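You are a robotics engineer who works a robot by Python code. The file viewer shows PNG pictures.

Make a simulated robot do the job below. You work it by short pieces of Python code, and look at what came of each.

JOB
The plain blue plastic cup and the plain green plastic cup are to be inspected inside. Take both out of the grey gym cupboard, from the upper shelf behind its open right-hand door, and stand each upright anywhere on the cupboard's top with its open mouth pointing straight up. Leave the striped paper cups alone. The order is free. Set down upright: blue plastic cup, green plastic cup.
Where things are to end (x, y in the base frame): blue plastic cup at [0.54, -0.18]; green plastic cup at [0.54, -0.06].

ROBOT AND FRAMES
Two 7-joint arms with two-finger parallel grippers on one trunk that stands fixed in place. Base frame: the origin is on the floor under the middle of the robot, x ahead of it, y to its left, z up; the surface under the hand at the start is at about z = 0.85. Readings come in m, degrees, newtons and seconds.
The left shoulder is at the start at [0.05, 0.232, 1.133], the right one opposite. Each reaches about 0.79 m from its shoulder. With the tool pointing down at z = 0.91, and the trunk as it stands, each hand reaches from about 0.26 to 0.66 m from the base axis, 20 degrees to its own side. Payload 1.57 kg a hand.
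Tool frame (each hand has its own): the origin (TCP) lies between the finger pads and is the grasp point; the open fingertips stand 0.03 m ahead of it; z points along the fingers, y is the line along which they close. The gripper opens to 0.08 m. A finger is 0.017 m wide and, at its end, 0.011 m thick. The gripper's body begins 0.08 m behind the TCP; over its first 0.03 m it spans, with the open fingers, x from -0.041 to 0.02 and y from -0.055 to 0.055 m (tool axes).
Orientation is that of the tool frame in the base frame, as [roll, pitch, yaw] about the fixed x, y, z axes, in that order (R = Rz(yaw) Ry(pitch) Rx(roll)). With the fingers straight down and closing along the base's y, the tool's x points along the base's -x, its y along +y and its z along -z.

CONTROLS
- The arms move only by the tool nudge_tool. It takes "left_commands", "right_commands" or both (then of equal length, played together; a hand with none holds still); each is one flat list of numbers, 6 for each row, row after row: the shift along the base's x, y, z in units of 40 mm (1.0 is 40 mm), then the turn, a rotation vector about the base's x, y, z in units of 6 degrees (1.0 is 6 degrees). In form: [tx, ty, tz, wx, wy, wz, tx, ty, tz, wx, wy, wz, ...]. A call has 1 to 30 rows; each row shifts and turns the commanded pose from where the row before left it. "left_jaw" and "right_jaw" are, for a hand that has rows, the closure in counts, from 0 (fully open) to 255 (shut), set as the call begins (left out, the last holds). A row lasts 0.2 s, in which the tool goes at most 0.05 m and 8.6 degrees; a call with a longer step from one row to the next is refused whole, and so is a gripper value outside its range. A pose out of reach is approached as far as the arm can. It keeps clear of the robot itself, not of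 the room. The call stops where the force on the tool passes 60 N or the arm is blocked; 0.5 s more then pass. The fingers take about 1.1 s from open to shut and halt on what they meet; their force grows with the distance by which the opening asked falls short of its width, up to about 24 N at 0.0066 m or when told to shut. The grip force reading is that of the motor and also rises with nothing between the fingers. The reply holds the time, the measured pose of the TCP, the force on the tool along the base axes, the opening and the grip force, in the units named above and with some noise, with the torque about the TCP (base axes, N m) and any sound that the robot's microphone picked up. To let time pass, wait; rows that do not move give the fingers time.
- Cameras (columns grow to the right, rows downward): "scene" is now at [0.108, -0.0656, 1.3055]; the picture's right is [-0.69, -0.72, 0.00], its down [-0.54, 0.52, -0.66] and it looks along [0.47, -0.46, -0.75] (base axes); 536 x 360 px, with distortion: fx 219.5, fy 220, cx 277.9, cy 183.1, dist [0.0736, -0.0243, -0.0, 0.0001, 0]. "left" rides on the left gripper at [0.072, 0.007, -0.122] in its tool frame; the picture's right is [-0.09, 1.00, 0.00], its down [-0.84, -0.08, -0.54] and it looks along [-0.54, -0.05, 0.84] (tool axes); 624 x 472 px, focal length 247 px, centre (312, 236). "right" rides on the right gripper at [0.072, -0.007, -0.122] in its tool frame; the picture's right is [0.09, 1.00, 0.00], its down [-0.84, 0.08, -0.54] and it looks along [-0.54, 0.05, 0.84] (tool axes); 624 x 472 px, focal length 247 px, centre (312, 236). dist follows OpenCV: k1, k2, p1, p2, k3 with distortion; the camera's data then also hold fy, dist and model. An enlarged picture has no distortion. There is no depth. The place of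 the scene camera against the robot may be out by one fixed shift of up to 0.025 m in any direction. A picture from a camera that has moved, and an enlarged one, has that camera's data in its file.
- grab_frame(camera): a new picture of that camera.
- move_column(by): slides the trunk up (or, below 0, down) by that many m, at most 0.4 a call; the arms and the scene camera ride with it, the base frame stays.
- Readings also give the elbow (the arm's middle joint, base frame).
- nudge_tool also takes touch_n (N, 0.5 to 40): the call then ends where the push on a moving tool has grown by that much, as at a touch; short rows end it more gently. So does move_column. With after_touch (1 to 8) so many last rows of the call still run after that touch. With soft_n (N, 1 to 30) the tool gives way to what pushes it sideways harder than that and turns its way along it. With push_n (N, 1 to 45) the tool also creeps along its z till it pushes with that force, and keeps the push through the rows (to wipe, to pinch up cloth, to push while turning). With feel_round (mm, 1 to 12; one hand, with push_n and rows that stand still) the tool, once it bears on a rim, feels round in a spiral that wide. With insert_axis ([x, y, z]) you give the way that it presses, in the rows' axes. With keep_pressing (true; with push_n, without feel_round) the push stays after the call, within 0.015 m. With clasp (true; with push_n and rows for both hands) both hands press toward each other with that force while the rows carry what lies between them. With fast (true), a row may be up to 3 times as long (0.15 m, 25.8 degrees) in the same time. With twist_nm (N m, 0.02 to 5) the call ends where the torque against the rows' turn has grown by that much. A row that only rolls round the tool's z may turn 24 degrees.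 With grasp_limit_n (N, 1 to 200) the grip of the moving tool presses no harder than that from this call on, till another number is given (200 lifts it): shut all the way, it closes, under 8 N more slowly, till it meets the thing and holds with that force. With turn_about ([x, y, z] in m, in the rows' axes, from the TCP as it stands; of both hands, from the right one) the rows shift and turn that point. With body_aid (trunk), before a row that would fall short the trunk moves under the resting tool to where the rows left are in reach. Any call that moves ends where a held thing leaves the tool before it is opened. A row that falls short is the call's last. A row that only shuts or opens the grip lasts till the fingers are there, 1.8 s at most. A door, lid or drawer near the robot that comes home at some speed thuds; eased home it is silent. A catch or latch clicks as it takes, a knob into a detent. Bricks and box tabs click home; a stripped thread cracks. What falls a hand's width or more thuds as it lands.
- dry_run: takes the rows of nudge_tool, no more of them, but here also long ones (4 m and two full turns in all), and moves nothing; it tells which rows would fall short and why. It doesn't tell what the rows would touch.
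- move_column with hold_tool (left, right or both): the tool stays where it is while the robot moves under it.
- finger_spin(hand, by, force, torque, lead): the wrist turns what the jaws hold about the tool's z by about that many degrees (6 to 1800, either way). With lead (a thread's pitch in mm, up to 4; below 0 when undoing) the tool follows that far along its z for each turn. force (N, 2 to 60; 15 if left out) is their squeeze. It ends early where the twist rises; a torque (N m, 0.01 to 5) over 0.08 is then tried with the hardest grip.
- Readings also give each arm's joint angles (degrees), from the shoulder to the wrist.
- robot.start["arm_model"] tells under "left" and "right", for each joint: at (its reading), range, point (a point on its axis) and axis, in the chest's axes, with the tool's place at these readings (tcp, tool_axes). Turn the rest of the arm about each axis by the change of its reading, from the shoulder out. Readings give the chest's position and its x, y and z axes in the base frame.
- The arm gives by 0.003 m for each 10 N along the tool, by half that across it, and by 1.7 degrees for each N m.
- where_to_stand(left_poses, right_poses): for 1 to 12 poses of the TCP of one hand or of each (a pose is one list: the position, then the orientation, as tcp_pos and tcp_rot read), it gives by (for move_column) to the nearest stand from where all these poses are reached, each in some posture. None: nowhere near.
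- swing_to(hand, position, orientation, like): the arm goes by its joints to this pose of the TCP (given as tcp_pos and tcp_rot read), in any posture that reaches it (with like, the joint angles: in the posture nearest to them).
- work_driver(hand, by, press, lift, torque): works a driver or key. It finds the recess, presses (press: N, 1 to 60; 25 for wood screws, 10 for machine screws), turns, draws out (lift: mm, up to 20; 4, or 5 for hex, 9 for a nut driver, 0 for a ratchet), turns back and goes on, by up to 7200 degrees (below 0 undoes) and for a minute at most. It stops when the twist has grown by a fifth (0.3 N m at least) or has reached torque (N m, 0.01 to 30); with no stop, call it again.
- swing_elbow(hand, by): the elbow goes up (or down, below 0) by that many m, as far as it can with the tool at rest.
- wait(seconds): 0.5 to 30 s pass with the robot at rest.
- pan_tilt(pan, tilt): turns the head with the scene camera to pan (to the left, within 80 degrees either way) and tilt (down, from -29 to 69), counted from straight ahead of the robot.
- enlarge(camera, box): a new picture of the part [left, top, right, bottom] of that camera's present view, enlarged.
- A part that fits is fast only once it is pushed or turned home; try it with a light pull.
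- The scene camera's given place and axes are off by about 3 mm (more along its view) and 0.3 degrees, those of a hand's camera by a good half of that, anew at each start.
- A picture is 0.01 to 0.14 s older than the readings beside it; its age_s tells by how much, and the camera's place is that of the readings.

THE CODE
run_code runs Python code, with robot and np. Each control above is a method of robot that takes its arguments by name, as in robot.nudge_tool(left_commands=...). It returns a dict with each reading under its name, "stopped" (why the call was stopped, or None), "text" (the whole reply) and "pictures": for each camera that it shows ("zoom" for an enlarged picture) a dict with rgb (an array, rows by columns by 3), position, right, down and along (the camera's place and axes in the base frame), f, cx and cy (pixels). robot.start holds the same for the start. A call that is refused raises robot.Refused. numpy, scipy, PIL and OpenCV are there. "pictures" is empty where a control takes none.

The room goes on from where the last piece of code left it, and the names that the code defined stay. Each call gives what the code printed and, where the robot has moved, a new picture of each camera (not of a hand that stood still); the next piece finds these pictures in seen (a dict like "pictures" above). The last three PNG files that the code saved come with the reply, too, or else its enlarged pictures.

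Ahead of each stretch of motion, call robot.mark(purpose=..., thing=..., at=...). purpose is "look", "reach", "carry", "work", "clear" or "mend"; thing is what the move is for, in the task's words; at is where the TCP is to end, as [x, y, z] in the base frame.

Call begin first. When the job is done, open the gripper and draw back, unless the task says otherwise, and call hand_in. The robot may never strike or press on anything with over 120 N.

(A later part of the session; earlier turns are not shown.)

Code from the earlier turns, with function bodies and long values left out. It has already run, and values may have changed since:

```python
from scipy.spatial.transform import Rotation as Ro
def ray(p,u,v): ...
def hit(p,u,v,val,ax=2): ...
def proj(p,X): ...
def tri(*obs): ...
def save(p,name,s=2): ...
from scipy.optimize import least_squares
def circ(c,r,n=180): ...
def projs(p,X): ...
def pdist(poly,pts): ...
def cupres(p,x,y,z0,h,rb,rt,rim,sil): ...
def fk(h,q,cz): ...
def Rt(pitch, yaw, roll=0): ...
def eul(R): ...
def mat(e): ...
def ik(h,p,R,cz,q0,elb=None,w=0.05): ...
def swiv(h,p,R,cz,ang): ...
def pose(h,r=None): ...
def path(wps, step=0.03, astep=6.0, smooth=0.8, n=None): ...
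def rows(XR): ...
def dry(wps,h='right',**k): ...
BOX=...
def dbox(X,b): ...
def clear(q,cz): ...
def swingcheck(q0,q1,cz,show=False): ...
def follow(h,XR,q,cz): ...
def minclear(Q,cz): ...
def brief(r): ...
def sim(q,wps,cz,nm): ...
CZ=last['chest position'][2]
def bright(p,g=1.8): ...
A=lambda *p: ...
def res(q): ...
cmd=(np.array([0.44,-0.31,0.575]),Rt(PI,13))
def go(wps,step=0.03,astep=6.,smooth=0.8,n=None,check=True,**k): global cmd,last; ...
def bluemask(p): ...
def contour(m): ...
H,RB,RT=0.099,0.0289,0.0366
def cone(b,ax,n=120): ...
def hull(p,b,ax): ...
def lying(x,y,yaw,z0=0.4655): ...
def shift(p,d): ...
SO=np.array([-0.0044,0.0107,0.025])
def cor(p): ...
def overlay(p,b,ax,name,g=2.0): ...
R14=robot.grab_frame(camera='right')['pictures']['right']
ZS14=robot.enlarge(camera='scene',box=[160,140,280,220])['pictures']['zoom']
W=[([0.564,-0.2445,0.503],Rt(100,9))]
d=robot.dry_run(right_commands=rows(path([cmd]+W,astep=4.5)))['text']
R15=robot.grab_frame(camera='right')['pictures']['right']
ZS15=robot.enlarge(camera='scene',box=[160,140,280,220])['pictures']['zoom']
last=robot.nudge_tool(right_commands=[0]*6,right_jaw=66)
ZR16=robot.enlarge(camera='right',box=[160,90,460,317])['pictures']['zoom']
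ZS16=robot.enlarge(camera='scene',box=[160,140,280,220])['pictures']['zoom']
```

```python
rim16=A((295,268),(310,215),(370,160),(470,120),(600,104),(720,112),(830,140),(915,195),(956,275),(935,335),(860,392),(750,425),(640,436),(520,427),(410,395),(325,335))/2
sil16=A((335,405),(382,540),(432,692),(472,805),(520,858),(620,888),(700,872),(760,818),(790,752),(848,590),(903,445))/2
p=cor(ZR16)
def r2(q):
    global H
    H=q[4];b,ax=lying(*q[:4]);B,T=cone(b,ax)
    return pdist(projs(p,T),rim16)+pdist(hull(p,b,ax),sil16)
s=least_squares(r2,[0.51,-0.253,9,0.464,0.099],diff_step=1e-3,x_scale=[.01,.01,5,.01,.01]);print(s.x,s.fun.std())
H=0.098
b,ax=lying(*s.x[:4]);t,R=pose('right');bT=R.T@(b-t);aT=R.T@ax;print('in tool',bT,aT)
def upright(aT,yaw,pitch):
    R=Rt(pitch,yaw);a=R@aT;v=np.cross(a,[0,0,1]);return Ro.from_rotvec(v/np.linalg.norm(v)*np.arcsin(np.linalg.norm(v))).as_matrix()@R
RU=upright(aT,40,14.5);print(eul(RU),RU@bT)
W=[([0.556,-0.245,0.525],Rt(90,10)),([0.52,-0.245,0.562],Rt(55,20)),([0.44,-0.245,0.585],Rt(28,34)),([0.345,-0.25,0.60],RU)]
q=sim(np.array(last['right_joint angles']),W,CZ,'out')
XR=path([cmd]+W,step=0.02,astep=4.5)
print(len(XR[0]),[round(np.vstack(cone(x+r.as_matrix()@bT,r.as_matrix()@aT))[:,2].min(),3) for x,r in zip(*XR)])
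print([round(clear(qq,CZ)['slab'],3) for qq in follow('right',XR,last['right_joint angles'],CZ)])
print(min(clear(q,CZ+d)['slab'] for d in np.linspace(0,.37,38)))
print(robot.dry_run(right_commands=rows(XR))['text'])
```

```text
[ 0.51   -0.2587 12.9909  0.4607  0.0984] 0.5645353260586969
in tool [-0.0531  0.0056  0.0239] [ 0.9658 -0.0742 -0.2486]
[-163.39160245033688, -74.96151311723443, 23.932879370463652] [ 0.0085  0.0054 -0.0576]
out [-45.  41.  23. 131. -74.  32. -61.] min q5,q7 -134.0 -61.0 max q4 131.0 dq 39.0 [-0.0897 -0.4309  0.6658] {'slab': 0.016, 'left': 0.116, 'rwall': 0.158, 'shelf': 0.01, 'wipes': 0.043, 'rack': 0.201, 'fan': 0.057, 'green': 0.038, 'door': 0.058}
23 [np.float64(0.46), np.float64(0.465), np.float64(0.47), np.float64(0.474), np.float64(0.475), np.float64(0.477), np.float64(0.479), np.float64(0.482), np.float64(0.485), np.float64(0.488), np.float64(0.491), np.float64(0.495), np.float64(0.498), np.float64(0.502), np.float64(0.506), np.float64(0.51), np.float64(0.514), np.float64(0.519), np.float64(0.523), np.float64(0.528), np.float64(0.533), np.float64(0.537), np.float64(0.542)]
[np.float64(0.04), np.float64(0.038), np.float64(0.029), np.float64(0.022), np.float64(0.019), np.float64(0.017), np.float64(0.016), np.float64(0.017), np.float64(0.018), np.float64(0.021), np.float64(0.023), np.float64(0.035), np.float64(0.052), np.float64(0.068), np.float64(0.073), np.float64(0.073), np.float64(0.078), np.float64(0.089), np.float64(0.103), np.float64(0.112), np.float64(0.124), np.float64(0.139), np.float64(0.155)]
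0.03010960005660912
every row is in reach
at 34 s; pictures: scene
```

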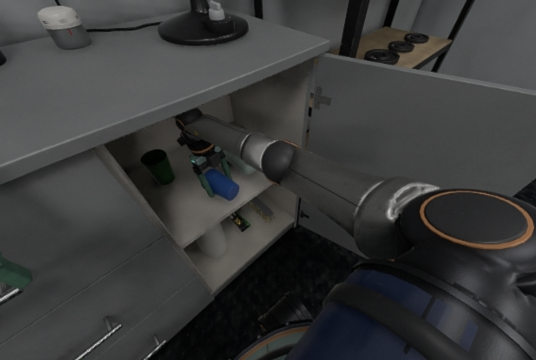

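```python
cands=[W,
[([0.556,-0.245,0.525],Rt(88,9)),([0.53,-0.24,0.553],Rt(52,15)),([0.46,-0.23,0.565],Rt(26,32)),([0.345,-0.23,0.58],RU)],
[([0.556,-0.243,0.525],Rt(88,10)),([0.53,-0.23,0.553],Rt(52,22)),([0.46,-0.22,0.565],Rt(26,36)),([0.345,-0.22,0.58],RU)]]
for Wc in cands:
    XR=path([cmd]+Wc,step=0.02,astep=4.5);Q=follow('right',XR,last['right_joint angles'],CZ)
    print(Q[::3].round(),np.abs(np.diff(Q,axis=0)).max().round(),minclear(Q,CZ))
    print(np.array([np.vstack(cone(x+r.as_matrix()@bT,r.as_matrix()@aT))[:,2].min() for x,r in zip(*XR)]).round(3))
    print(robot.dry_run(right_commands=rows(XR))['text'])
```

```text
[[  66.   13.  -45.   35. -134.  100.    3.]
 [  54.   26.  -41.   69. -133.  100.   13.]
 [  45.   34.  -36.   88. -133.   92.   15.]
 [  35.   41.  -31.  103. -134.   81.   15.]
 [  21.   49.  -24.  114. -133.   66.   13.]
 [   3.   57.  -15.  122. -129.   45.    7.]
 [ -21.   67.   -3.  127. -121.   20.   -1.]
 [ -43.   51.   18.  131.  -79.   23.  -52.]] 31.0 {'slab': 0.016, 'left': 0.116, 'rwall': 0.158, 'shelf': 0.01, 'wipes': 0.043, 'rack': 0.201, 'fan': 0.057, 'green': 0.038, 'door': 0.057}
[0.46  0.465 0.47  0.474 0.475 0.477 0.479 0.482 0.485 0.488 0.491 0.495 0.498 0.502 0.506 0.51  0.514 0.519 0.523 0.528 0.533 0.537 0.542]
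every row is in reach
[[  66.   13.  -45.   35. -134.  100.    3.]
 [  54.   25.  -41.   68. -133.   99.   14.]
 [  45.   33.  -37.   86. -135.   92.   18.]
 [  36.   39.  -33.  100. -138.   81.   20.]
 [  24.   45.  -29.  111. -141.   67.   20.]
 [  11.   53.  -23.  118. -139.   47.   16.]
 [  -4.   60.  -19.  121. -136.   24.   11.]
 [ -26.   68.   -8.  127. -136.    7.   11.]
 [ -55.   72.   10.  130. -139.  -11.   11.]] 14.0 {'slab': 0.022, 'left': 0.105, 'rwall': 0.161, 'shelf': 0.01, 'wipes': 0.043, 'rack': 0.206, 'fan': 0.059, 'green': 0.038, 'door': 0.062}
[0.46  0.464 0.468 0.471 0.472 0.472 0.473 0.475 0.476 0.478 0.481 0.483 0.485 0.487 0.489 0.492 0.494 0.497 0.501 0.504 0.507 0.511 0.515 0.519
 0.522]
every row is in reach
[[  66.   13.  -45.   35. -134.  100.    3.]
 [  54.   25.  -41.   67. -133.   99.   13.]
 [  46.   32.  -38.   85. -133.   92.   15.]
 [  37.   38.  -34.   98. -134.   81.   14.]
 [  26.   44.  -29.  108. -136.   66.   13.]
 [  12.   52.  -23.  116. -132.   48.    8.]
 [  -2.   60.  -20.  120. -126.   24.   -1.]
 [ -23.   67.  -10.  127. -126.    8.   -0.]
 [ -51.   72.    5.  132. -128.  -10.   -0.]] 14.0 {'slab': 0.022, 'left': 0.095, 'rwall': 0.16, 'shelf': 0.01, 'wipes': 0.043, 'rack': 0.205, 'fan': 0.059, 'green': 0.038, 'door': 0.061}
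[0.46  0.464 0.468 0.471 0.472 0.472 0.473 0.474 0.476 0.478 0.48  0.482 0.485 0.487 0.489 0.491 0.494 0.497 0.501 0.504 0.507 0.511 0.515 0.519
 0.522]
every row is in reach
at 34 s; pictures: scene
```

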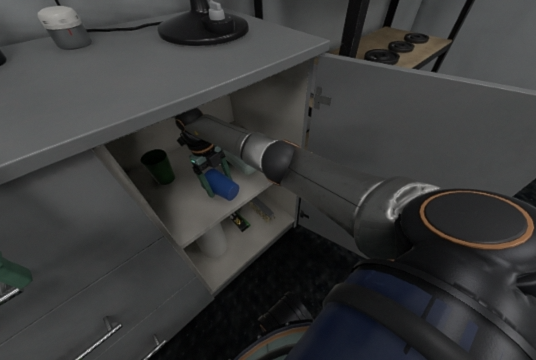

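```python
for yw,ze,ye in ((50,0.62,-0.22),(55,0.61,-0.20),(45,0.64,-0.24)):
    RU=upright(aT,yw,14.5)
    Wc=[([0.556,-0.243,0.525],Rt(88,11)),([0.515,-0.23,0.56],Rt(54,28)),([0.44,-0.22,0.595],Rt(30,yw-6)),([0.34,ye,ze],RU)]
    XR=path([cmd]+Wc,step=0.02,astep=4.5);Q=follow('right',XR,last['right_joint angles'],CZ)
    print(len(Q),Q[::-4][::-1].round(),np.abs(np.diff(Q,axis=0)).max().round(),minclear(Q,CZ))
    print(min(clear(Q[-1],CZ+d)['slab'] for d in np.linspace(0,.37,38)))
    c2=CZ+0.945-ze
    q=sim(Q[-1],[([0.53,-0.185,0.94],RU),([0.53,-0.185,0.908],RU)],c2,'put')
    q=sim(q,[([0.47,-0.25,0.93],RU),([0.35,-0.26,0.945],Rt(35,38))],c2,'back')
    q=sim(q,[([0.50,-0.22,0.59],Rt(40,22)),([0.645,-0.166,0.56],Rt(40,15)),([0.735,-0.142,0.524],Rt(40,15))],CZ,'green')
```

```text
24 [[  54.   25.  -41.   68. -133.   99.   12.]
 [  43.   35.  -36.   91. -131.   90.   11.]
 [  30.   44.  -29.  107. -130.   74.    7.]
 [  12.   54.  -18.  118. -120.   53.   -3.]
 [ -15.   61.   -1.  126.  -98.   33.  -26.]
 [ -39.   43.   22.  132.  -73.   41.  -59.]] 14.0 {'slab': 0.019, 'left': 0.098, 'rwall': 0.159, 'shelf': 0.01, 'wipes': 0.043, 'rack': 0.202, 'fan': 0.059, 'green': 0.038, 'door': 0.072}
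0.032431066239710815
put [ 13.  36. -14.  96. -84.  43. -54.] min q5,q7 -86.0 -59.0 max q4 132.0 dq 9.0 [ 0.1244 -0.4021  0.9289] {'slab': 0.032, 'left': 0.101, 'rwall': 0.17, 'shelf': 0.418, 'wipes': 0.369, 'rack': 0.184, 'fan': 0.028, 'green': 0.345, 'door': 0.153}
back [ -36.   49.   29.  141. -107.   53.  -18.] min q5,q7 -107.0 -57.0 max q4 141.0 dq 10.0 [-0.0467 -0.4604  0.9983] {'slab': 0.032, 'left': 0.101, 'rwall': 0.165, 'shelf': 0.418, 'wipes': 0.369, 'rack': 0.14, 'fan': 0.028, 'green': 0.345, 'door': 0.152}
green [  55.    4.  -26.   39. -155.   40.   -3.] min q5,q7 -158.0 -18.0 max q4 141.0 dq 17.0 [ 0.3004 -0.2416  0.6775] {'slab': 0.046, 'left': 0.019, 'rwall': 0.197, 'shelf': 0.034, 'wipes': 0.093, 'rack': 0.237, 'fan': 0.11, 'green': 0.01, 'door': 0.109}
25 [[  66.   13.  -45.   35. -134.  100.    3.]
 [  52.   28.  -40.   74. -132.   98.   12.]
 [  40.   37.  -34.   95. -131.   87.   11.]
 [  27.   46.  -27.  109. -129.   70.    5.]
 [  10.   55.  -17.  117. -113.   52.  -11.]
 [ -12.   57.   -1.  123.  -91.   39.  -37.]
 [ -34.   43.   16.  130.  -73.   44.  -61.]] 14.0 {'slab': 0.019, 'left': 0.099, 'rwall': 0.152, 'shelf': 0.01, 'wipes': 0.043, 'rack': 0.191, 'fan': 0.059, 'green': 0.038, 'door': 0.074}
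0.03177887990385009
put [ 16.  34. -13.  90. -80.  50. -62.] min q5,q7 -81.0 -62.0 max q4 130.0 dq 8.0 [ 0.1347 -0.3944  0.9368] {'slab': 0.032, 'left': 0.102, 'rwall': 0.158, 'shelf': 0.418, 'wipes': 0.369, 'rack': 0.178, 'fan': 0.029, 'green': 0.345, 'door': 0.155}
back [ -36.   47.   28.  140. -108.   53.  -20.] min q5,q7 -108.0 -63.0 max q4 140.0 dq 10.0 [-0.0496 -0.4536  1.0006] {'slab': 0.032, 'left': 0.102, 'rwall': 0.153, 'shelf': 0.418, 'wipes': 0.369, 'rack': 0.127, 'fan': 0.026, 'green': 0.345, 'door': 0.142}
green [  54.    3.  -25.   39. -156.   40.   -3.] min q5,q7 -159.0 -20.0 max q4 140.0 dq 17.0 [ 0.3001 -0.24    0.6768] {'slab': 0.046, 'left': 0.019, 'rwall': 0.197, 'shelf': 0.034, 'wipes': 0.093, 'rack': 0.237, 'fan': 0.11, 'green': 0.009, 'door': 0.118}
24 [[  54.   25.  -41.   68. -133.   99.   12.]
 [  43.   35.  -36.   91. -131.   90.   11.]
 [  30.   44.  -29.  107. -130.   74.    7.]
 [  10.   54.  -18.  121. -124.   52.    1.]
 [ -21.   64.    2.  130. -107.   27.  -15.]
 [ -43.   43.   29.  135.  -74.   39.  -54.]] 14.0 {'slab': 0.019, 'left': 0.097, 'rwall': 0.159, 'shelf': 0.01, 'wipes': 0.043, 'rack': 0.202, 'fan': 0.059, 'green': 0.038, 'door': 0.07}
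0.03354424193722594
put [ 13.  39. -15. 102. -92.  37. -42.] min q5,q7 -94.0 -54.0 max q4 135.0 dq 10.0 [ 0.119  -0.4146  0.9169] {'slab': 0.032, 'left': 0.099, 'rwall': 0.184, 'shelf': 0.418, 'wipes': 0.37, 'rack': 0.193, 'fan': 0.028, 'green': 0.346, 'door': 0.139}
back [ -36.   51.   33.  143. -104.   54.  -14.] min q5,q7 -104.0 -47.0 max q4 143.0 dq 9.0 [-0.0403 -0.4689  0.987 ] {'slab': 0.032, 'left': 0.099, 'rwall': 0.177, 'shelf': 0.418, 'wipes': 0.37, 'rack': 0.156, 'fan': 0.027, 'green': 0.346, 'door': 0.141}
green [  55.    4.  -28.   39. -154.   40.   -2.] min q5,q7 -158.0 -14.0 max q4 143.0 dq 16.0 [ 0.3011 -0.2442  0.6786] {'slab': 0.046, 'left': 0.019, 'rwall': 0.197, 'shelf': 0.034, 'wipes': 0.094, 'rack': 0.237, 'fan': 0.111, 'green': 0.009, 'door': 0.094}
at 34 s; pictures: none, as the robot has not moved
```

```python
RU=upright(aT,50,14.5)
Wc=[([0.556,-0.243,0.525],Rt(88,11)),([0.515,-0.23,0.56],Rt(54,28)),([0.44,-0.22,0.595],Rt(30,44)),([0.34,-0.22,0.62],RU)]
robot.mark(purpose='carry',thing='blue plastic cup',at=[0.533,-0.187,0.908])
go(Wc,step=0.02,astep=4.5)
ZR17=robot.enlarge(camera='right',box=[160,90,460,317])['pictures']['zoom']
S17=robot.grab_frame(camera='scene')['pictures']['scene'];c=proj(shift(S17,SO),last['right_tcp_pos']);print(c)
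ZS17=robot.enlarge(camera='scene',box=[int(c[0]-60),int(c[1]-40),int(c[0]+60),int(c[1]+40)])['pictures']['zoom']
save(bright(ZR17,1.8),'a.png',2);save(bright(ZS17),'b.png',2)
```

```text
{'stopped': None, 'clock': 38.8, 'left_tcp_pos': [0.3348, 0.1105, 0.816], 'left_force': [-0.4, 0.7, 0.7], 'right_tcp_pos': [0.3417, -0.2206, 0.622], 'right_tcp_rot': [-163.7, -75.2, 34.2], 'right_force': [0.3, 0.2, -0.6], 'right_ft_torque': [-0.01, -0.01, 0.03], 'right_width': 0.0674, 'right_grip_force': 23.5, 'right_joint angles': [-41.2, 48.2, 21.4, 132.3, -68.1, 35.9, -61.5], 'right_elbow': [-0.0609, -0.4543, 0.674], "right joints allow a turn about the tool's z of": [290.0, -120.0], 'chest position': [-0.0005, 0.0007, 0.833]}
["right joints allow a turn about the tool's z of: [290.0, -120.0]"]
[257.3803 206.3592]
at 39 s; pictures: scene, right, a.png, b.png
```

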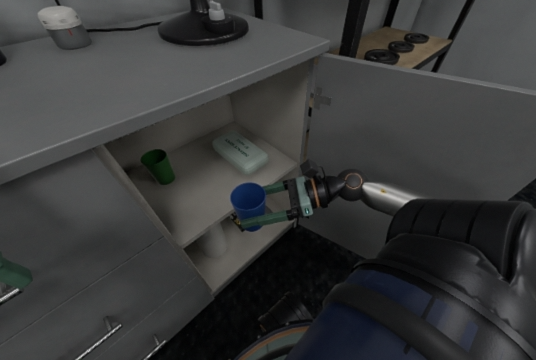

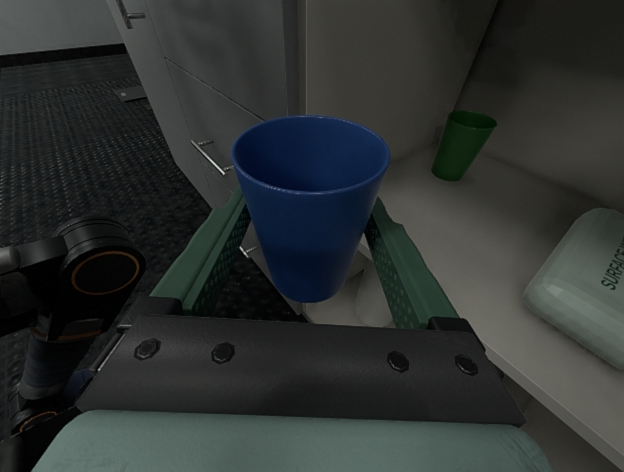

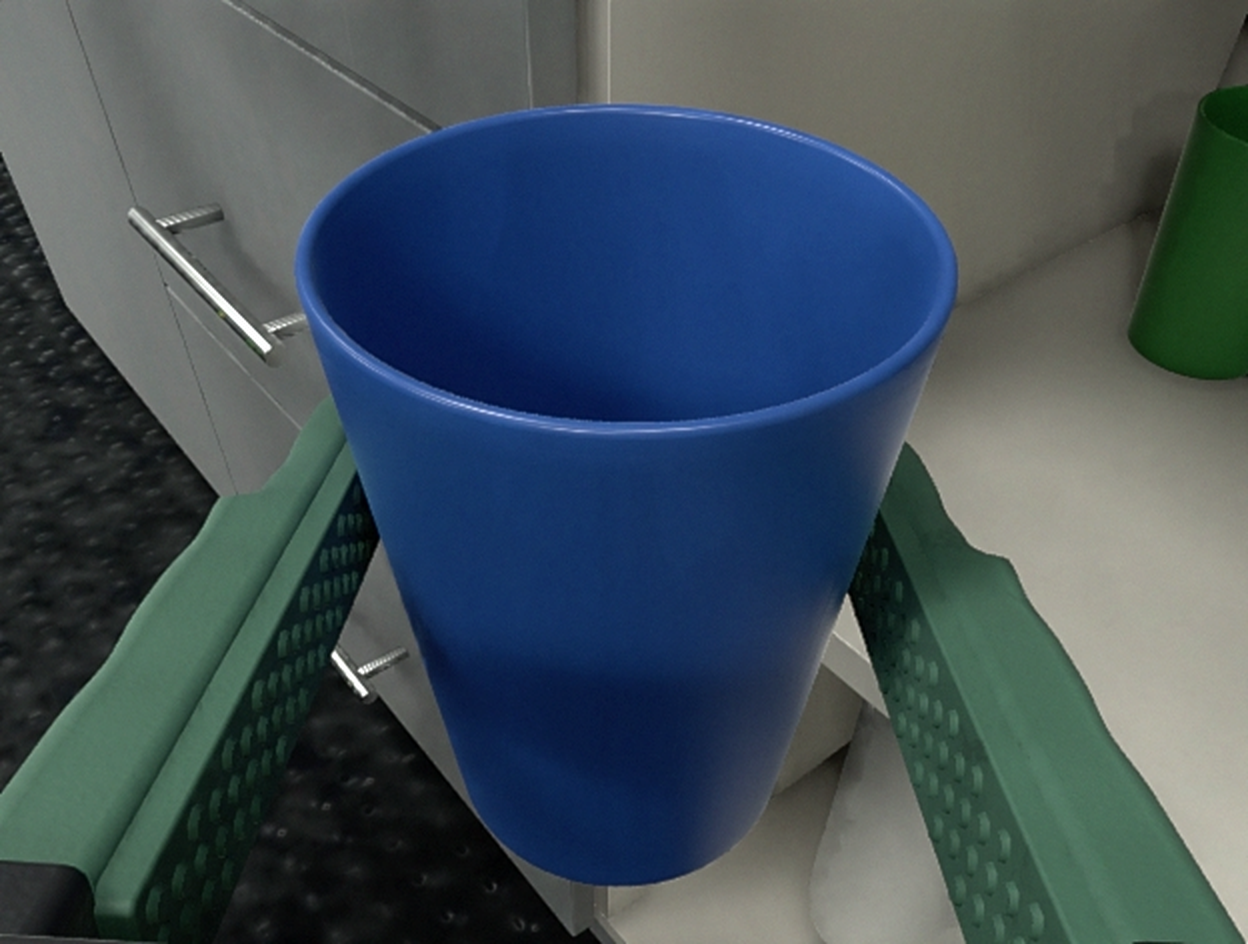

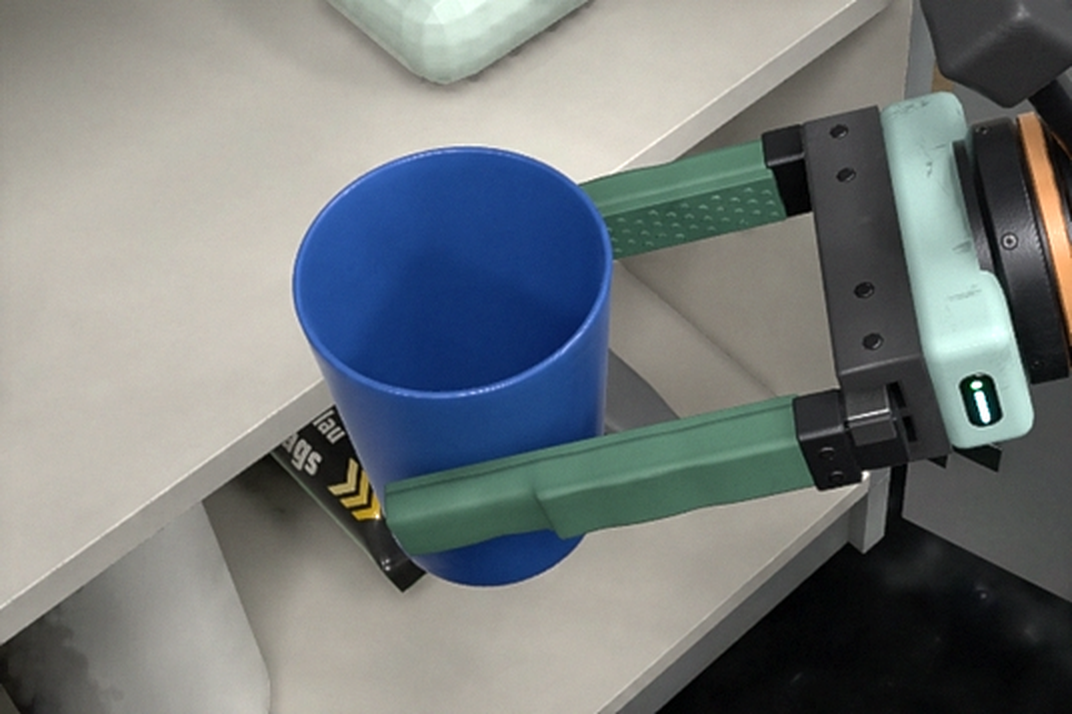

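```python
z0=last['chest position'][2]
last=robot.move_column(by=0.32);brief(last)
assert last['stopped'] is None and last['right_width']>0.066
cmd=(cmd[0]+[0,0,last['chest position'][2]-z0],cmd[1])
off=RU@bT;T=np.array([0.54,-0.18,0.85])-off;print(T,cmd[0])
go([(T+[-0.015,-0.003,0.03],RU),(T+[0,0,0.009],RU)],step=0.024,smooth=0.6)
ZR18=robot.enlarge(camera='right',box=[160,90,460,317])['pictures']['zoom']
S18=robot.grab_frame(camera='scene')['pictures']['scene'];c=proj(shift(S18,SO),last['right_tcp_pos']);print(c)
ZS18=robot.enlarge(camera='scene',box=[int(c[0]-60),int(c[1]-40),int(c[0]+60),int(c[1]+40)])['pictures']['zoom']
save(bright(ZR18,1.5),'a.png',2);save(bright(ZS18,1.5),'b.png',2)
```

```text
{'stopped': None, 'clock': 43.1, 'left_tcp_pos': [0.3358, 0.1099, 1.1356], 'left_force': [0.0, 0.4, 0.5], 'right_tcp_pos': [0.342, -0.2205, 0.9404], 'right_tcp_rot': [-163.6, -75.1, 34.1], 'right_force': [0.7, -0.3, -0.3], 'right_ft_torque': [-0.01, 0.0, -0.03], 'right_width': 0.0674, 'right_grip_force': 23.5, 'right_joint angles': [-41.1, 48.3, 20.9, 132.0, -68.1, 35.7, -61.7], 'right_elbow': [-0.0602, -0.4598, 0.9981], 'chest position': [-0.0005, 0.0003, 1.1533]}
[ 0.5326 -0.1868  0.9076] [ 0.34   -0.22    0.9403]
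{'stopped': None, 'clock': 45.5, 'left_tcp_pos': [0.3358, 0.1099, 1.136], 'left_force': [-0.6, 0.4, 0.9], 'right_tcp_pos': [0.5335, -0.1868, 0.917], 'right_tcp_rot': [-163.5, -75.2, 34.2], 'right_force': [-0.2, 0.2, -0.6], 'right_ft_torque': [-0.03, 0.01, -0.04], 'right_width': 0.0674, 'right_grip_force': 23.3, 'right_joint angles': [17.5, 43.0, -21.0, 96.3, -78.4, 37.8, -53.3], 'right_elbow': [0.1327, -0.4271, 0.9474], "right joints allow a turn about the tool's z of": [330.0, -120.0], 'chest position': [-0.0005, 0.0003, 1.1528]}
["right joints allow a turn about the tool's z of: [330.0, -120.0]"]
[201.4821 176.6926]
at 46 s; pictures: scene, right, left, a.png, b.png
```

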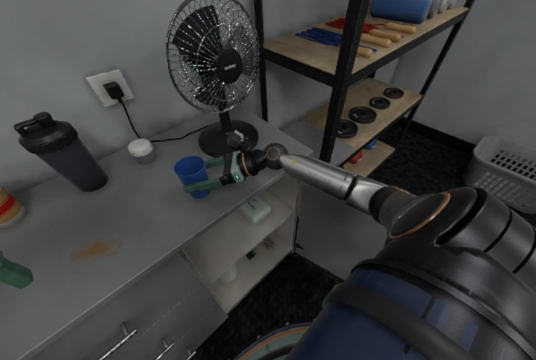

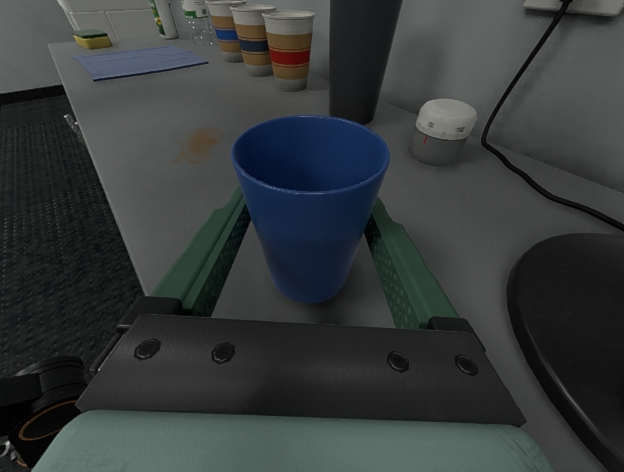

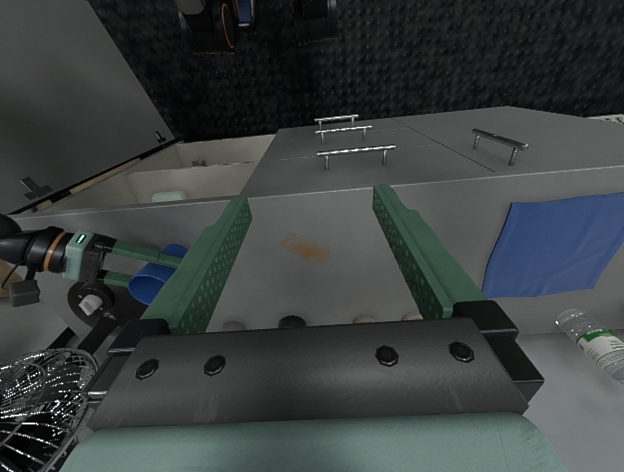

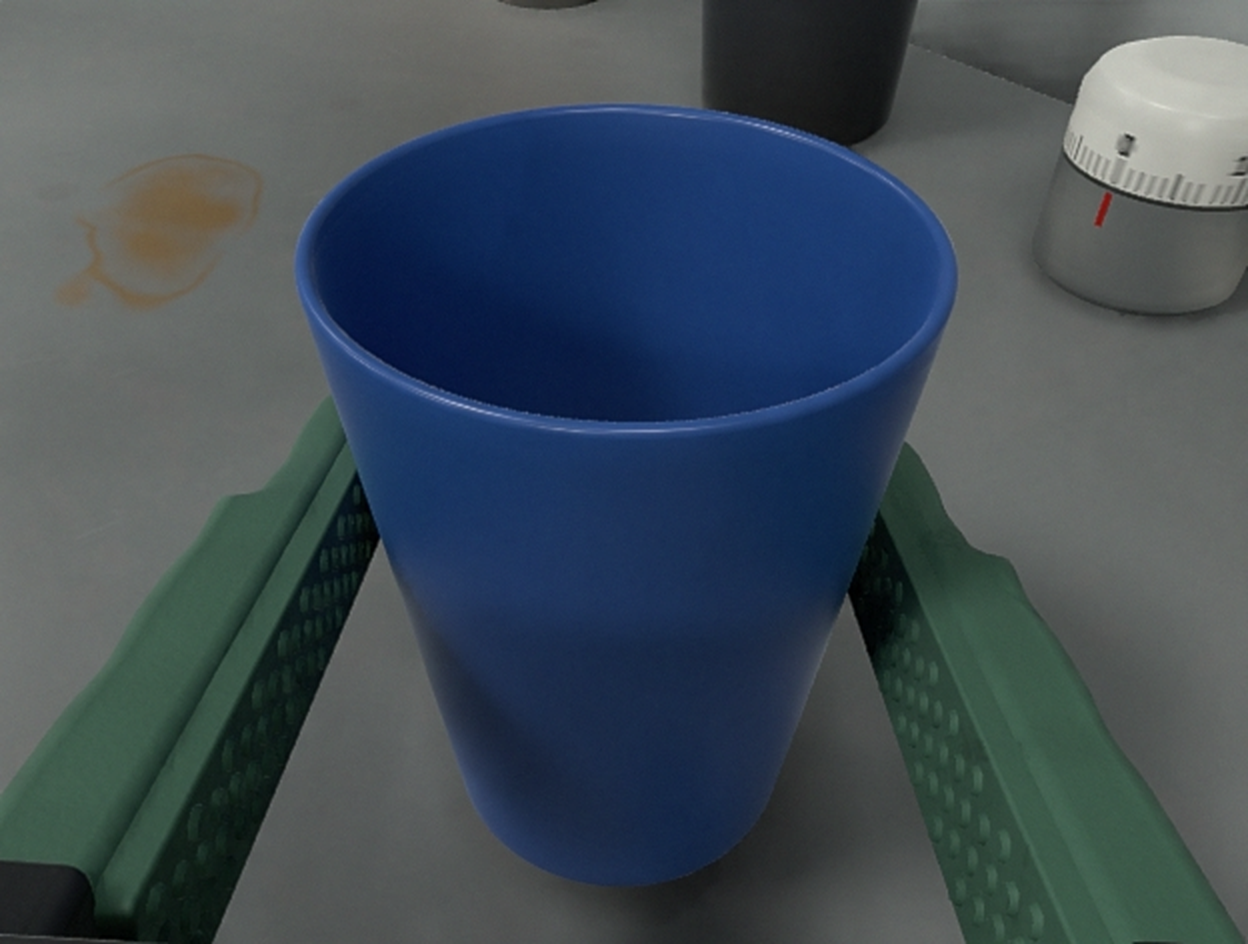

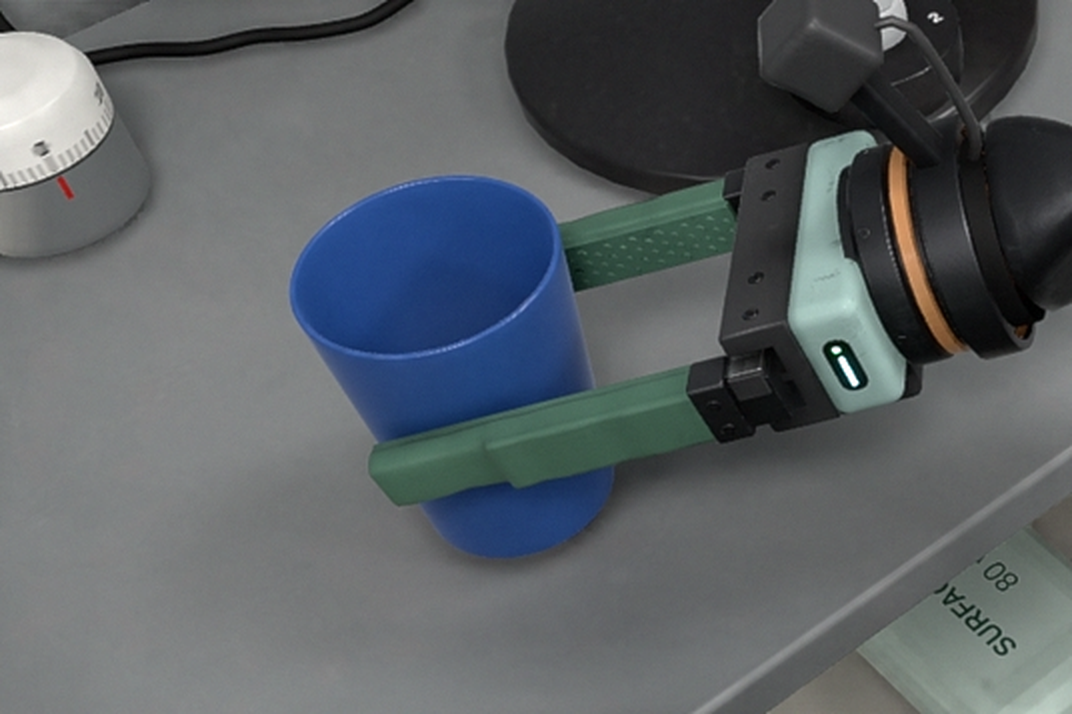

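```python
go([(T+[0,0,-0.009],RU)],step=0.0025,touch_n=2.5)
ZS19=robot.enlarge(camera='scene',box=[int(c[0]-60),int(c[1]-40),int(c[0]+60),int(c[1]+40)])['pictures']['zoom']
save(bright(ZS19,1.5),'b.png',2)
```

```text
{'stopped': "stopped in row 6 (right hand): the force on the tool changed by as much as was asked; the commanded pose now lies on the row's line, as far along as the tool got", 'clock': 47.1, 'left_tcp_pos': [0.3357, 0.1099, 1.136], 'left_force': [0.2, -0.5, -0.1], 'right_tcp_pos': [0.5335, -0.1871, 0.9106], 'right_tcp_rot': [-163.7, -75.3, 34.2], 'right_force': [-0.2, 0.0, 0.8], 'right_ft_torque': [0.02, 0.01, 0.04], 'right_width': 0.0674, 'right_grip_force': 24.0, 'right_joint angles': [16.9, 42.3, -20.8, 95.3, -77.7, 37.9, -55.2], 'right_elbow': [0.1319, -0.4248, 0.9436], "right joints allow a turn about the tool's z of": [330.0, -110.0], 'chest position': [-0.0004, 0.0007, 1.1528]}
["right joints allow a turn about the tool's z of: [330.0, -110.0]", "stopped in row 6 (right hand): the force on the tool changed by as much as was asked; the commanded pose now lies on the row's line, as far along as the tool got"]
at 47 s; pictures: scene, right, b.png
```

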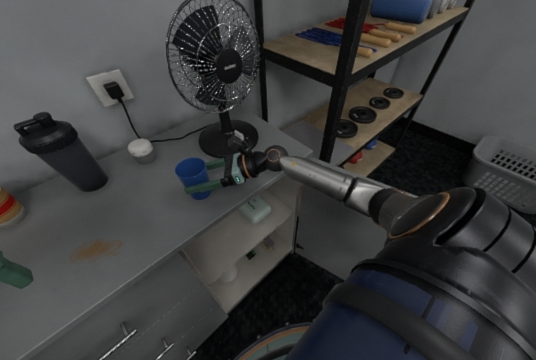

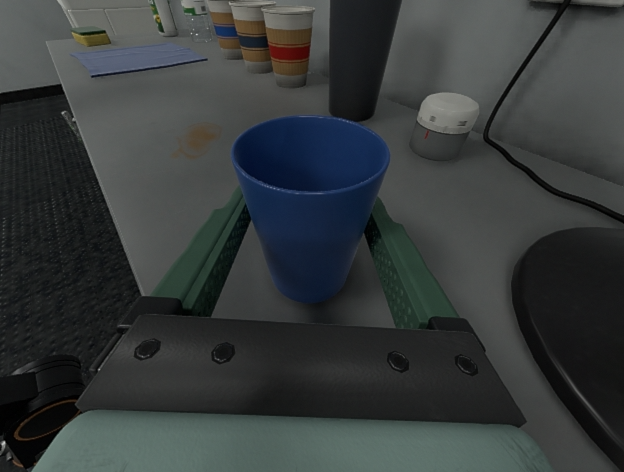

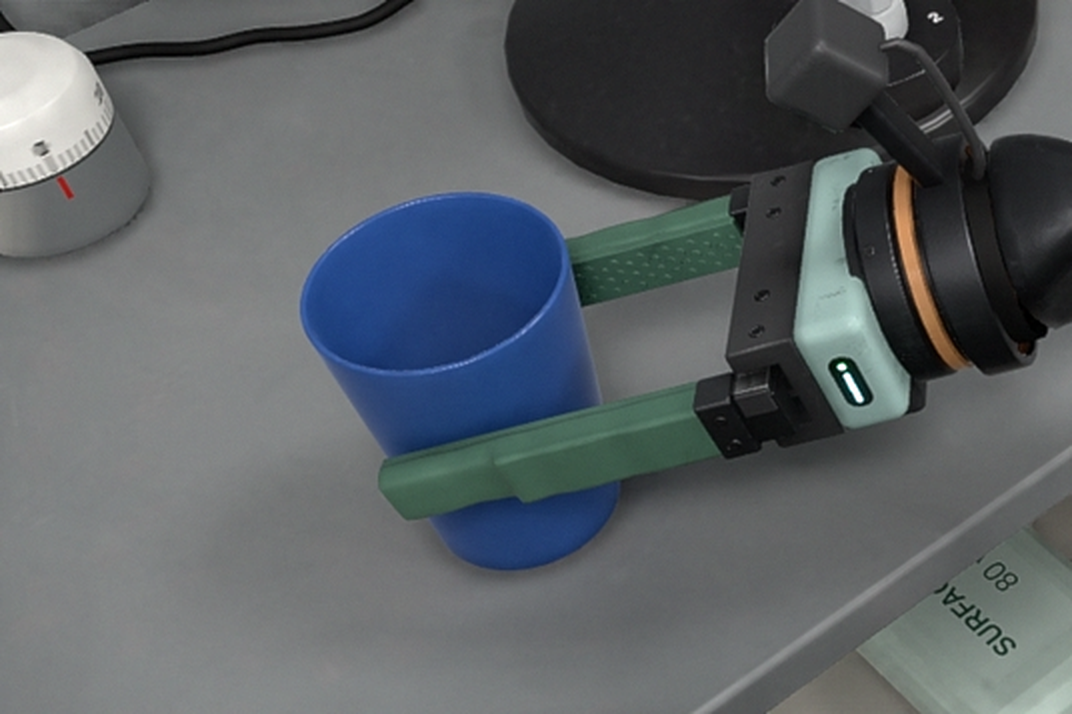

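```python
back=-RU[:,2]
W=[(cmd[0]+0.075*back,RU),([0.35,-0.235,0.925],Rt(38,38))]
q=sim(np.array(last['right_joint angles']),W,last['chest position'][2],'back')
print(min(clear(q,CZ+d)['slab'] for d in np.linspace(0,.32,33)))
d=robot.dry_run(right_commands=rows(path([cmd]+W,step=0.022,smooth=0.5)))['text'];print(d);assert d.startswith('every')
robot.mark(purpose='clear',thing='blue plastic cup',at=W[-1][0])
last=robot.nudge_tool(right_commands=[0]*6,right_jaw=0);brief(last)
assert last['right_width']>0.078
go(W,step=0.022,smooth=0.5)
ZS20=robot.enlarge(camera='scene',box=[int(c[0]-60),int(c[1]-40),int(c[0]+60),int(c[1]+40)])['pictures']['zoom']
save(bright(ZS20,1.5),'b.png',2)
```

```text
back [ -36.   59.   20.  143. -118.   46.   -3.] min q5,q7 -118.0 -58.0 max q4 143.0 dq 15.0 [-0.0206 -0.4888  1.0254] {'slab': 0.034, 'left': 0.104, 'rwall': 0.162, 'shelf': 0.42, 'wipes': 0.371, 'rack': 0.142, 'fan': 0.023, 'green': 0.346, 'door': 0.147}
0.02761683139652321
every row is in reach
{'stopped': None, 'clock': 47.7, 'left_tcp_pos': [0.3358, 0.1099, 1.1361], 'left_force': [0.0, 0.9, -0.8], 'right_tcp_pos': [0.5334, -0.187, 0.9104], 'right_tcp_rot': [-163.5, -75.2, 34.2], 'right_force': [-0.5, -0.5, 0.0], 'right_mean force': [0.1, 0.12, 0.45], 'right_ft_torque': [0.03, 0.0, 0.01], 'right_width': 0.08, 'right_grip_force': 0.0, 'right_joint angles': [16.9, 42.3, -20.8, 95.3, -77.7, 37.9, -55.2], 'right_elbow': [0.1319, -0.4248, 0.9436], "right joints allow a turn about the tool's z of": [330.0, -110.0], 'chest position': [-0.0003, 0.0007, 1.1529]}
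["right joints allow a turn about the tool's z of: [330.0, -110.0]"]
{'stopped': None, 'clock': 50.2, 'left_tcp_pos': [0.3358, 0.1098, 1.1361], 'left_force': [0.8, 0.2, 0.1], 'right_tcp_pos': [0.351, -0.236, 0.9242], 'right_tcp_rot': [180.0, -51.6, 37.8], 'right_force': [0.5, 0.6, 0.3], 'right_ft_torque': [-0.02, -0.01, 0.0], 'right_width': 0.08, 'right_grip_force': 0.0, 'right_joint angles': [-41.6, 66.5, 22.0, 142.7, -120.1, 39.6, 3.0], 'right_elbow': [-0.0083, -0.5053, 1.0565], "right joints allow a turn about the tool's z of": [210.0, -190.0], 'chest position': [-0.0002, 0.0006, 1.1531]}
["right joints allow a turn about the tool's z of: [210.0, -190.0]"]
at 50 s; pictures: scene, right, b.png
```

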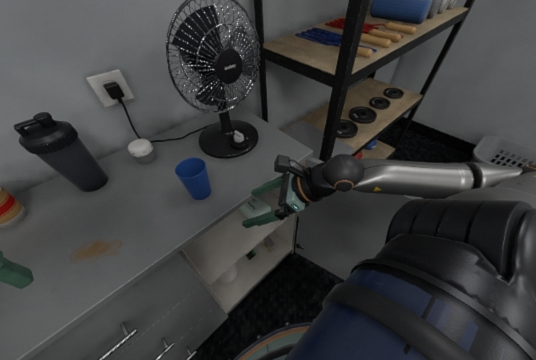

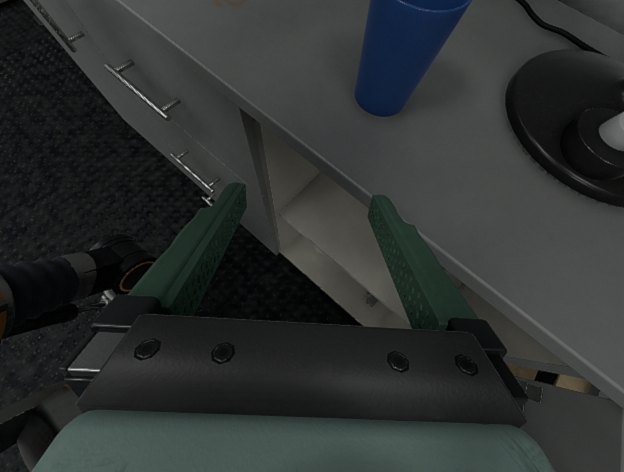

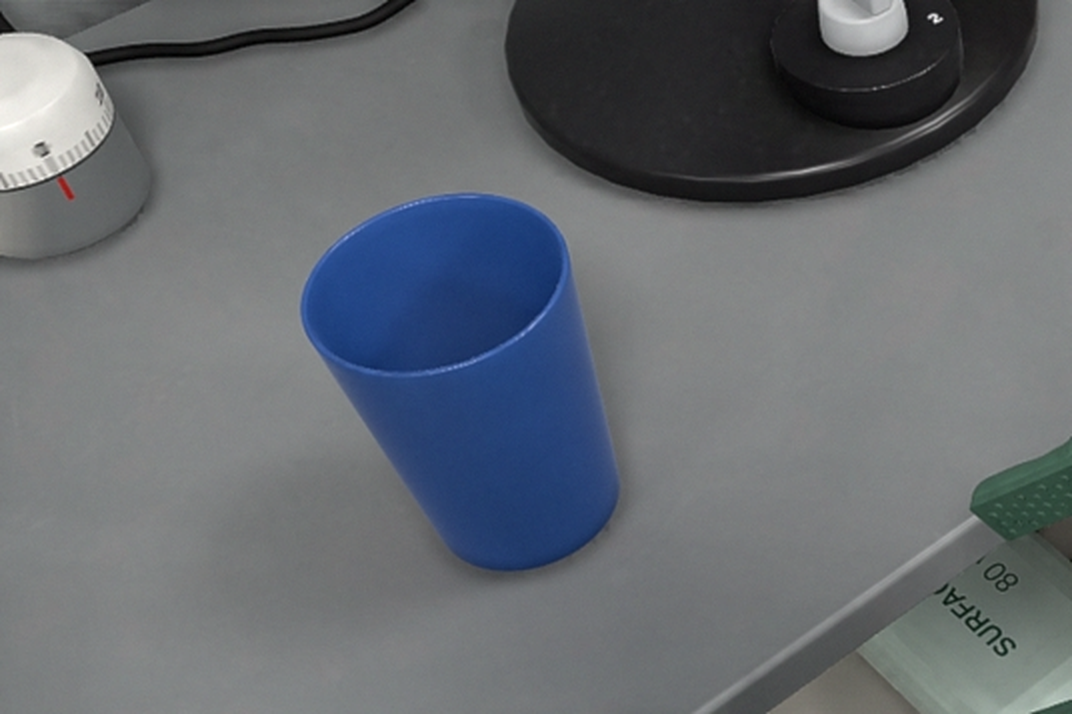

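```python
BOX.pop('green',None);BOX['blue']=([.503,-.217,.85],[.577,-.143,.95])
qn=np.array(last['right_joint angles'])
cs=[clear(qn,CZ+d) for d in np.linspace(0,.32,33)];print({k:round(min(c[k] for c in cs),3) for k in cs[0]})
for pg,yg in ((35,20),(40,20)):
    u=np.array([np.cos(np.radians(yg)),np.sin(np.radians(yg)),0]);Gp=np.array([0.737,-0.1415,0.522])
    q=sim(qn,[(Gp-0.09*u+[0,0,0.035],Rt(pg,yg))],CZ,'pre')
    q=sim(q,[(Gp,Rt(pg,yg))],CZ,'green')
    q=sim(q,[(Gp-0.01*u+[0,0,0.02],Rt(pg,yg)),([0.5,-0.19,0.56],Rt(pg,35)),([0.345,-0.19,0.59],Rt(pg,48))],CZ,'out')
    print(min(clear(q,CZ+d)['slab'] for d in np.linspace(0,.37,38)))
    q=sim(q,[([0.42,-0.10,0.945],Rt(pg,30)),([0.54,-0.06,0.94],Rt(pg,22)),([0.54,-0.06,0.908],Rt(pg,22))],CZ+.35,'put')
```

```text
{'slab': np.float64(0.027), 'left': np.float64(0.149), 'rwall': np.float64(0.229), 'shelf': np.float64(0.138), 'wipes': np.float64(0.173), 'rack': np.float64(0.258), 'fan': np.float64(0.164), 'blue': np.float64(0.106), 'door': np.float64(0.07)}
pre [  37.   22.  -29.   81. -149.   50.    4.] min q5,q7 -149.0 3.0 max q4 143.0 dq 17.0 [ 0.2295 -0.3326  0.6218] {'slab': 0.063, 'left': 0.048, 'rwall': 0.188, 'shelf': 0.069, 'wipes': 0.091, 'rack': 0.232, 'fan': 0.12, 'blue': 0.109, 'door': 0.065}
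green [  54.    7.  -32.   39. -141.   33.  -12.] min q5,q7 -149.0 -12.0 max q4 81.0 dq 14.0 [ 0.2973 -0.2577  0.6743] {'slab': 0.077, 'left': 0.018, 'rwall': 0.197, 'shelf': 0.034, 'wipes': 0.097, 'rack': 0.251, 'fan': 0.13, 'blue': 0.109, 'door': 0.178}
out [ -28.   66.    4.  140. -117.   36.   -8.] min q5,q7 -145.0 -12.0 max q4 140.0 dq 14.0 [ 0.011  -0.5013  0.7188] {'slab': 0.08, 'left': 0.018, 'rwall': 0.185, 'shelf': 0.034, 'wipes': 0.086, 'rack': 0.23, 'fan': 0.133, 'blue': 0.118, 'door': 0.068}
0.02890646037399308
  short [ 0.54  -0.06   0.908] 0.003
put [  66.   35.  -90.  106. -164.   53.   71.] min q5,q7 -164.0 -8.0 max q4 141.0 dq 21.0 [ 0.2791 -0.3867  1.0797] {'slab': 0.034, 'left': 0.064, 'rwall': 0.262, 'shelf': 0.42, 'wipes': 0.439, 'rack': 0.185, 'fan': 0.136, 'blue': 0.01, 'door': 0.173}
pre [  40.   22.  -31.   79. -148.   55.    5.] min q5,q7 -148.0 3.0 max q4 143.0 dq 18.0 [ 0.242  -0.3316  0.6325] {'slab': 0.051, 'left': 0.049, 'rwall': 0.187, 'shelf': 0.067, 'wipes': 0.095, 'rack': 0.229, 'fan': 0.115, 'blue': 0.093, 'door': 0.064}
green [  58.    6.  -33.   35. -141.   37.  -12.] min q5,q7 -148.0 -12.0 max q4 79.0 dq 16.0 [ 0.3071 -0.2504  0.6896] {'slab': 0.062, 'left': 0.018, 'rwall': 0.194, 'shelf': 0.032, 'wipes': 0.101, 'rack': 0.248, 'fan': 0.115, 'blue': 0.093, 'door': 0.176}
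out [ -21.   64.    1.  141. -118.   46.   -5.] min q5,q7 -145.0 -12.0 max q4 141.0 dq 16.0 [ 0.0232 -0.4979  0.7078] {'slab': 0.066, 'left': 0.018, 'rwall': 0.185, 'shelf': 0.032, 'wipes': 0.091, 'rack': 0.228, 'fan': 0.118, 'blue': 0.102, 'door': 0.069}
0.029579025023373118
put [  34.   22.  -47.  105. -164.   66.   32.] min q5,q7 -164.0 -5.0 max q4 141.0 dq 13.0 [ 0.2164 -0.331   0.9605] {'slab': 0.032, 'left': 0.062, 'rwall': 0.275, 'shelf': 0.418, 'wipes': 0.437, 'rack': 0.266, 'fan': 0.137, 'blue': 0.012, 'door': 0.169}
at 50 s; pictures: none, as the robot has not moved
```

```python
pg,yg=40,18
u=np.array([np.cos(np.radians(yg)),np.sin(np.radians(yg)),0])
robot.mark(purpose='reach',thing='green plastic cup',at=Gp.tolist())
z0=last['chest position'][2]
last=robot.move_column(by=-0.32);brief(last)
assert last['stopped'] is None
cmd=(cmd[0]+[0,0,last['chest position'][2]-z0],cmd[1])
go([(Gp-0.09*u+[0,0,0.03],Rt(pg,yg))],step=0.027)
R21=robot.grab_frame(camera='right')['pictures']['right']
overlay(cor(R21),np.array([0.735,-0.142,0.464]),np.array([0,0,1.]),'a.png',2)
```

```text
{'stopped': None, 'clock': 54.9, 'left_tcp_pos': [0.3362, 0.1103, 0.8171], 'left_force': [0.3, 0.0, 0.6], 'right_tcp_pos': [0.3523, -0.236, 0.6035], 'right_tcp_rot': [-179.9, -51.6, 37.8], 'right_force': [-1.1, 0.4, -0.3], 'right_ft_torque': [-0.02, 0.01, 0.01], 'right_width': 0.08, 'right_grip_force': 0.1, 'right_joint angles': [-42.0, 67.2, 22.3, 142.6, -120.0, 39.1, 3.3], 'right_elbow': [-0.0087, -0.5058, 0.7449], 'chest position': [-0.0009, 0.0004, 0.8334]}
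{'stopped': None, 'clock': 57.8, 'left_tcp_pos': [0.3362, 0.1104, 0.8166], 'left_force': [0.3, 0.1, 0.2], 'right_tcp_pos': [0.6518, -0.1695, 0.552], 'right_tcp_rot': [-179.7, -49.8, 18.0], 'right_force': [-0.3, 0.0, -0.2], 'right_ft_torque': [0.0, 0.03, 0.02], 'right_width': 0.08, 'right_grip_force': 0.0, 'right_joint angles': [41.1, 22.7, -34.5, 79.1, -148.9, 54.6, 10.4], 'right_elbow': [0.2436, -0.3354, 0.6331], "right joints allow a turn about the tool's z of": [180.0, -290.0], 'chest position': [0.0004, 0.0001, 0.8316]}
["right joints allow a turn about the tool's z of: [180.0, -290.0]"]
at 58 s; pictures: scene, right, left, a.png
```

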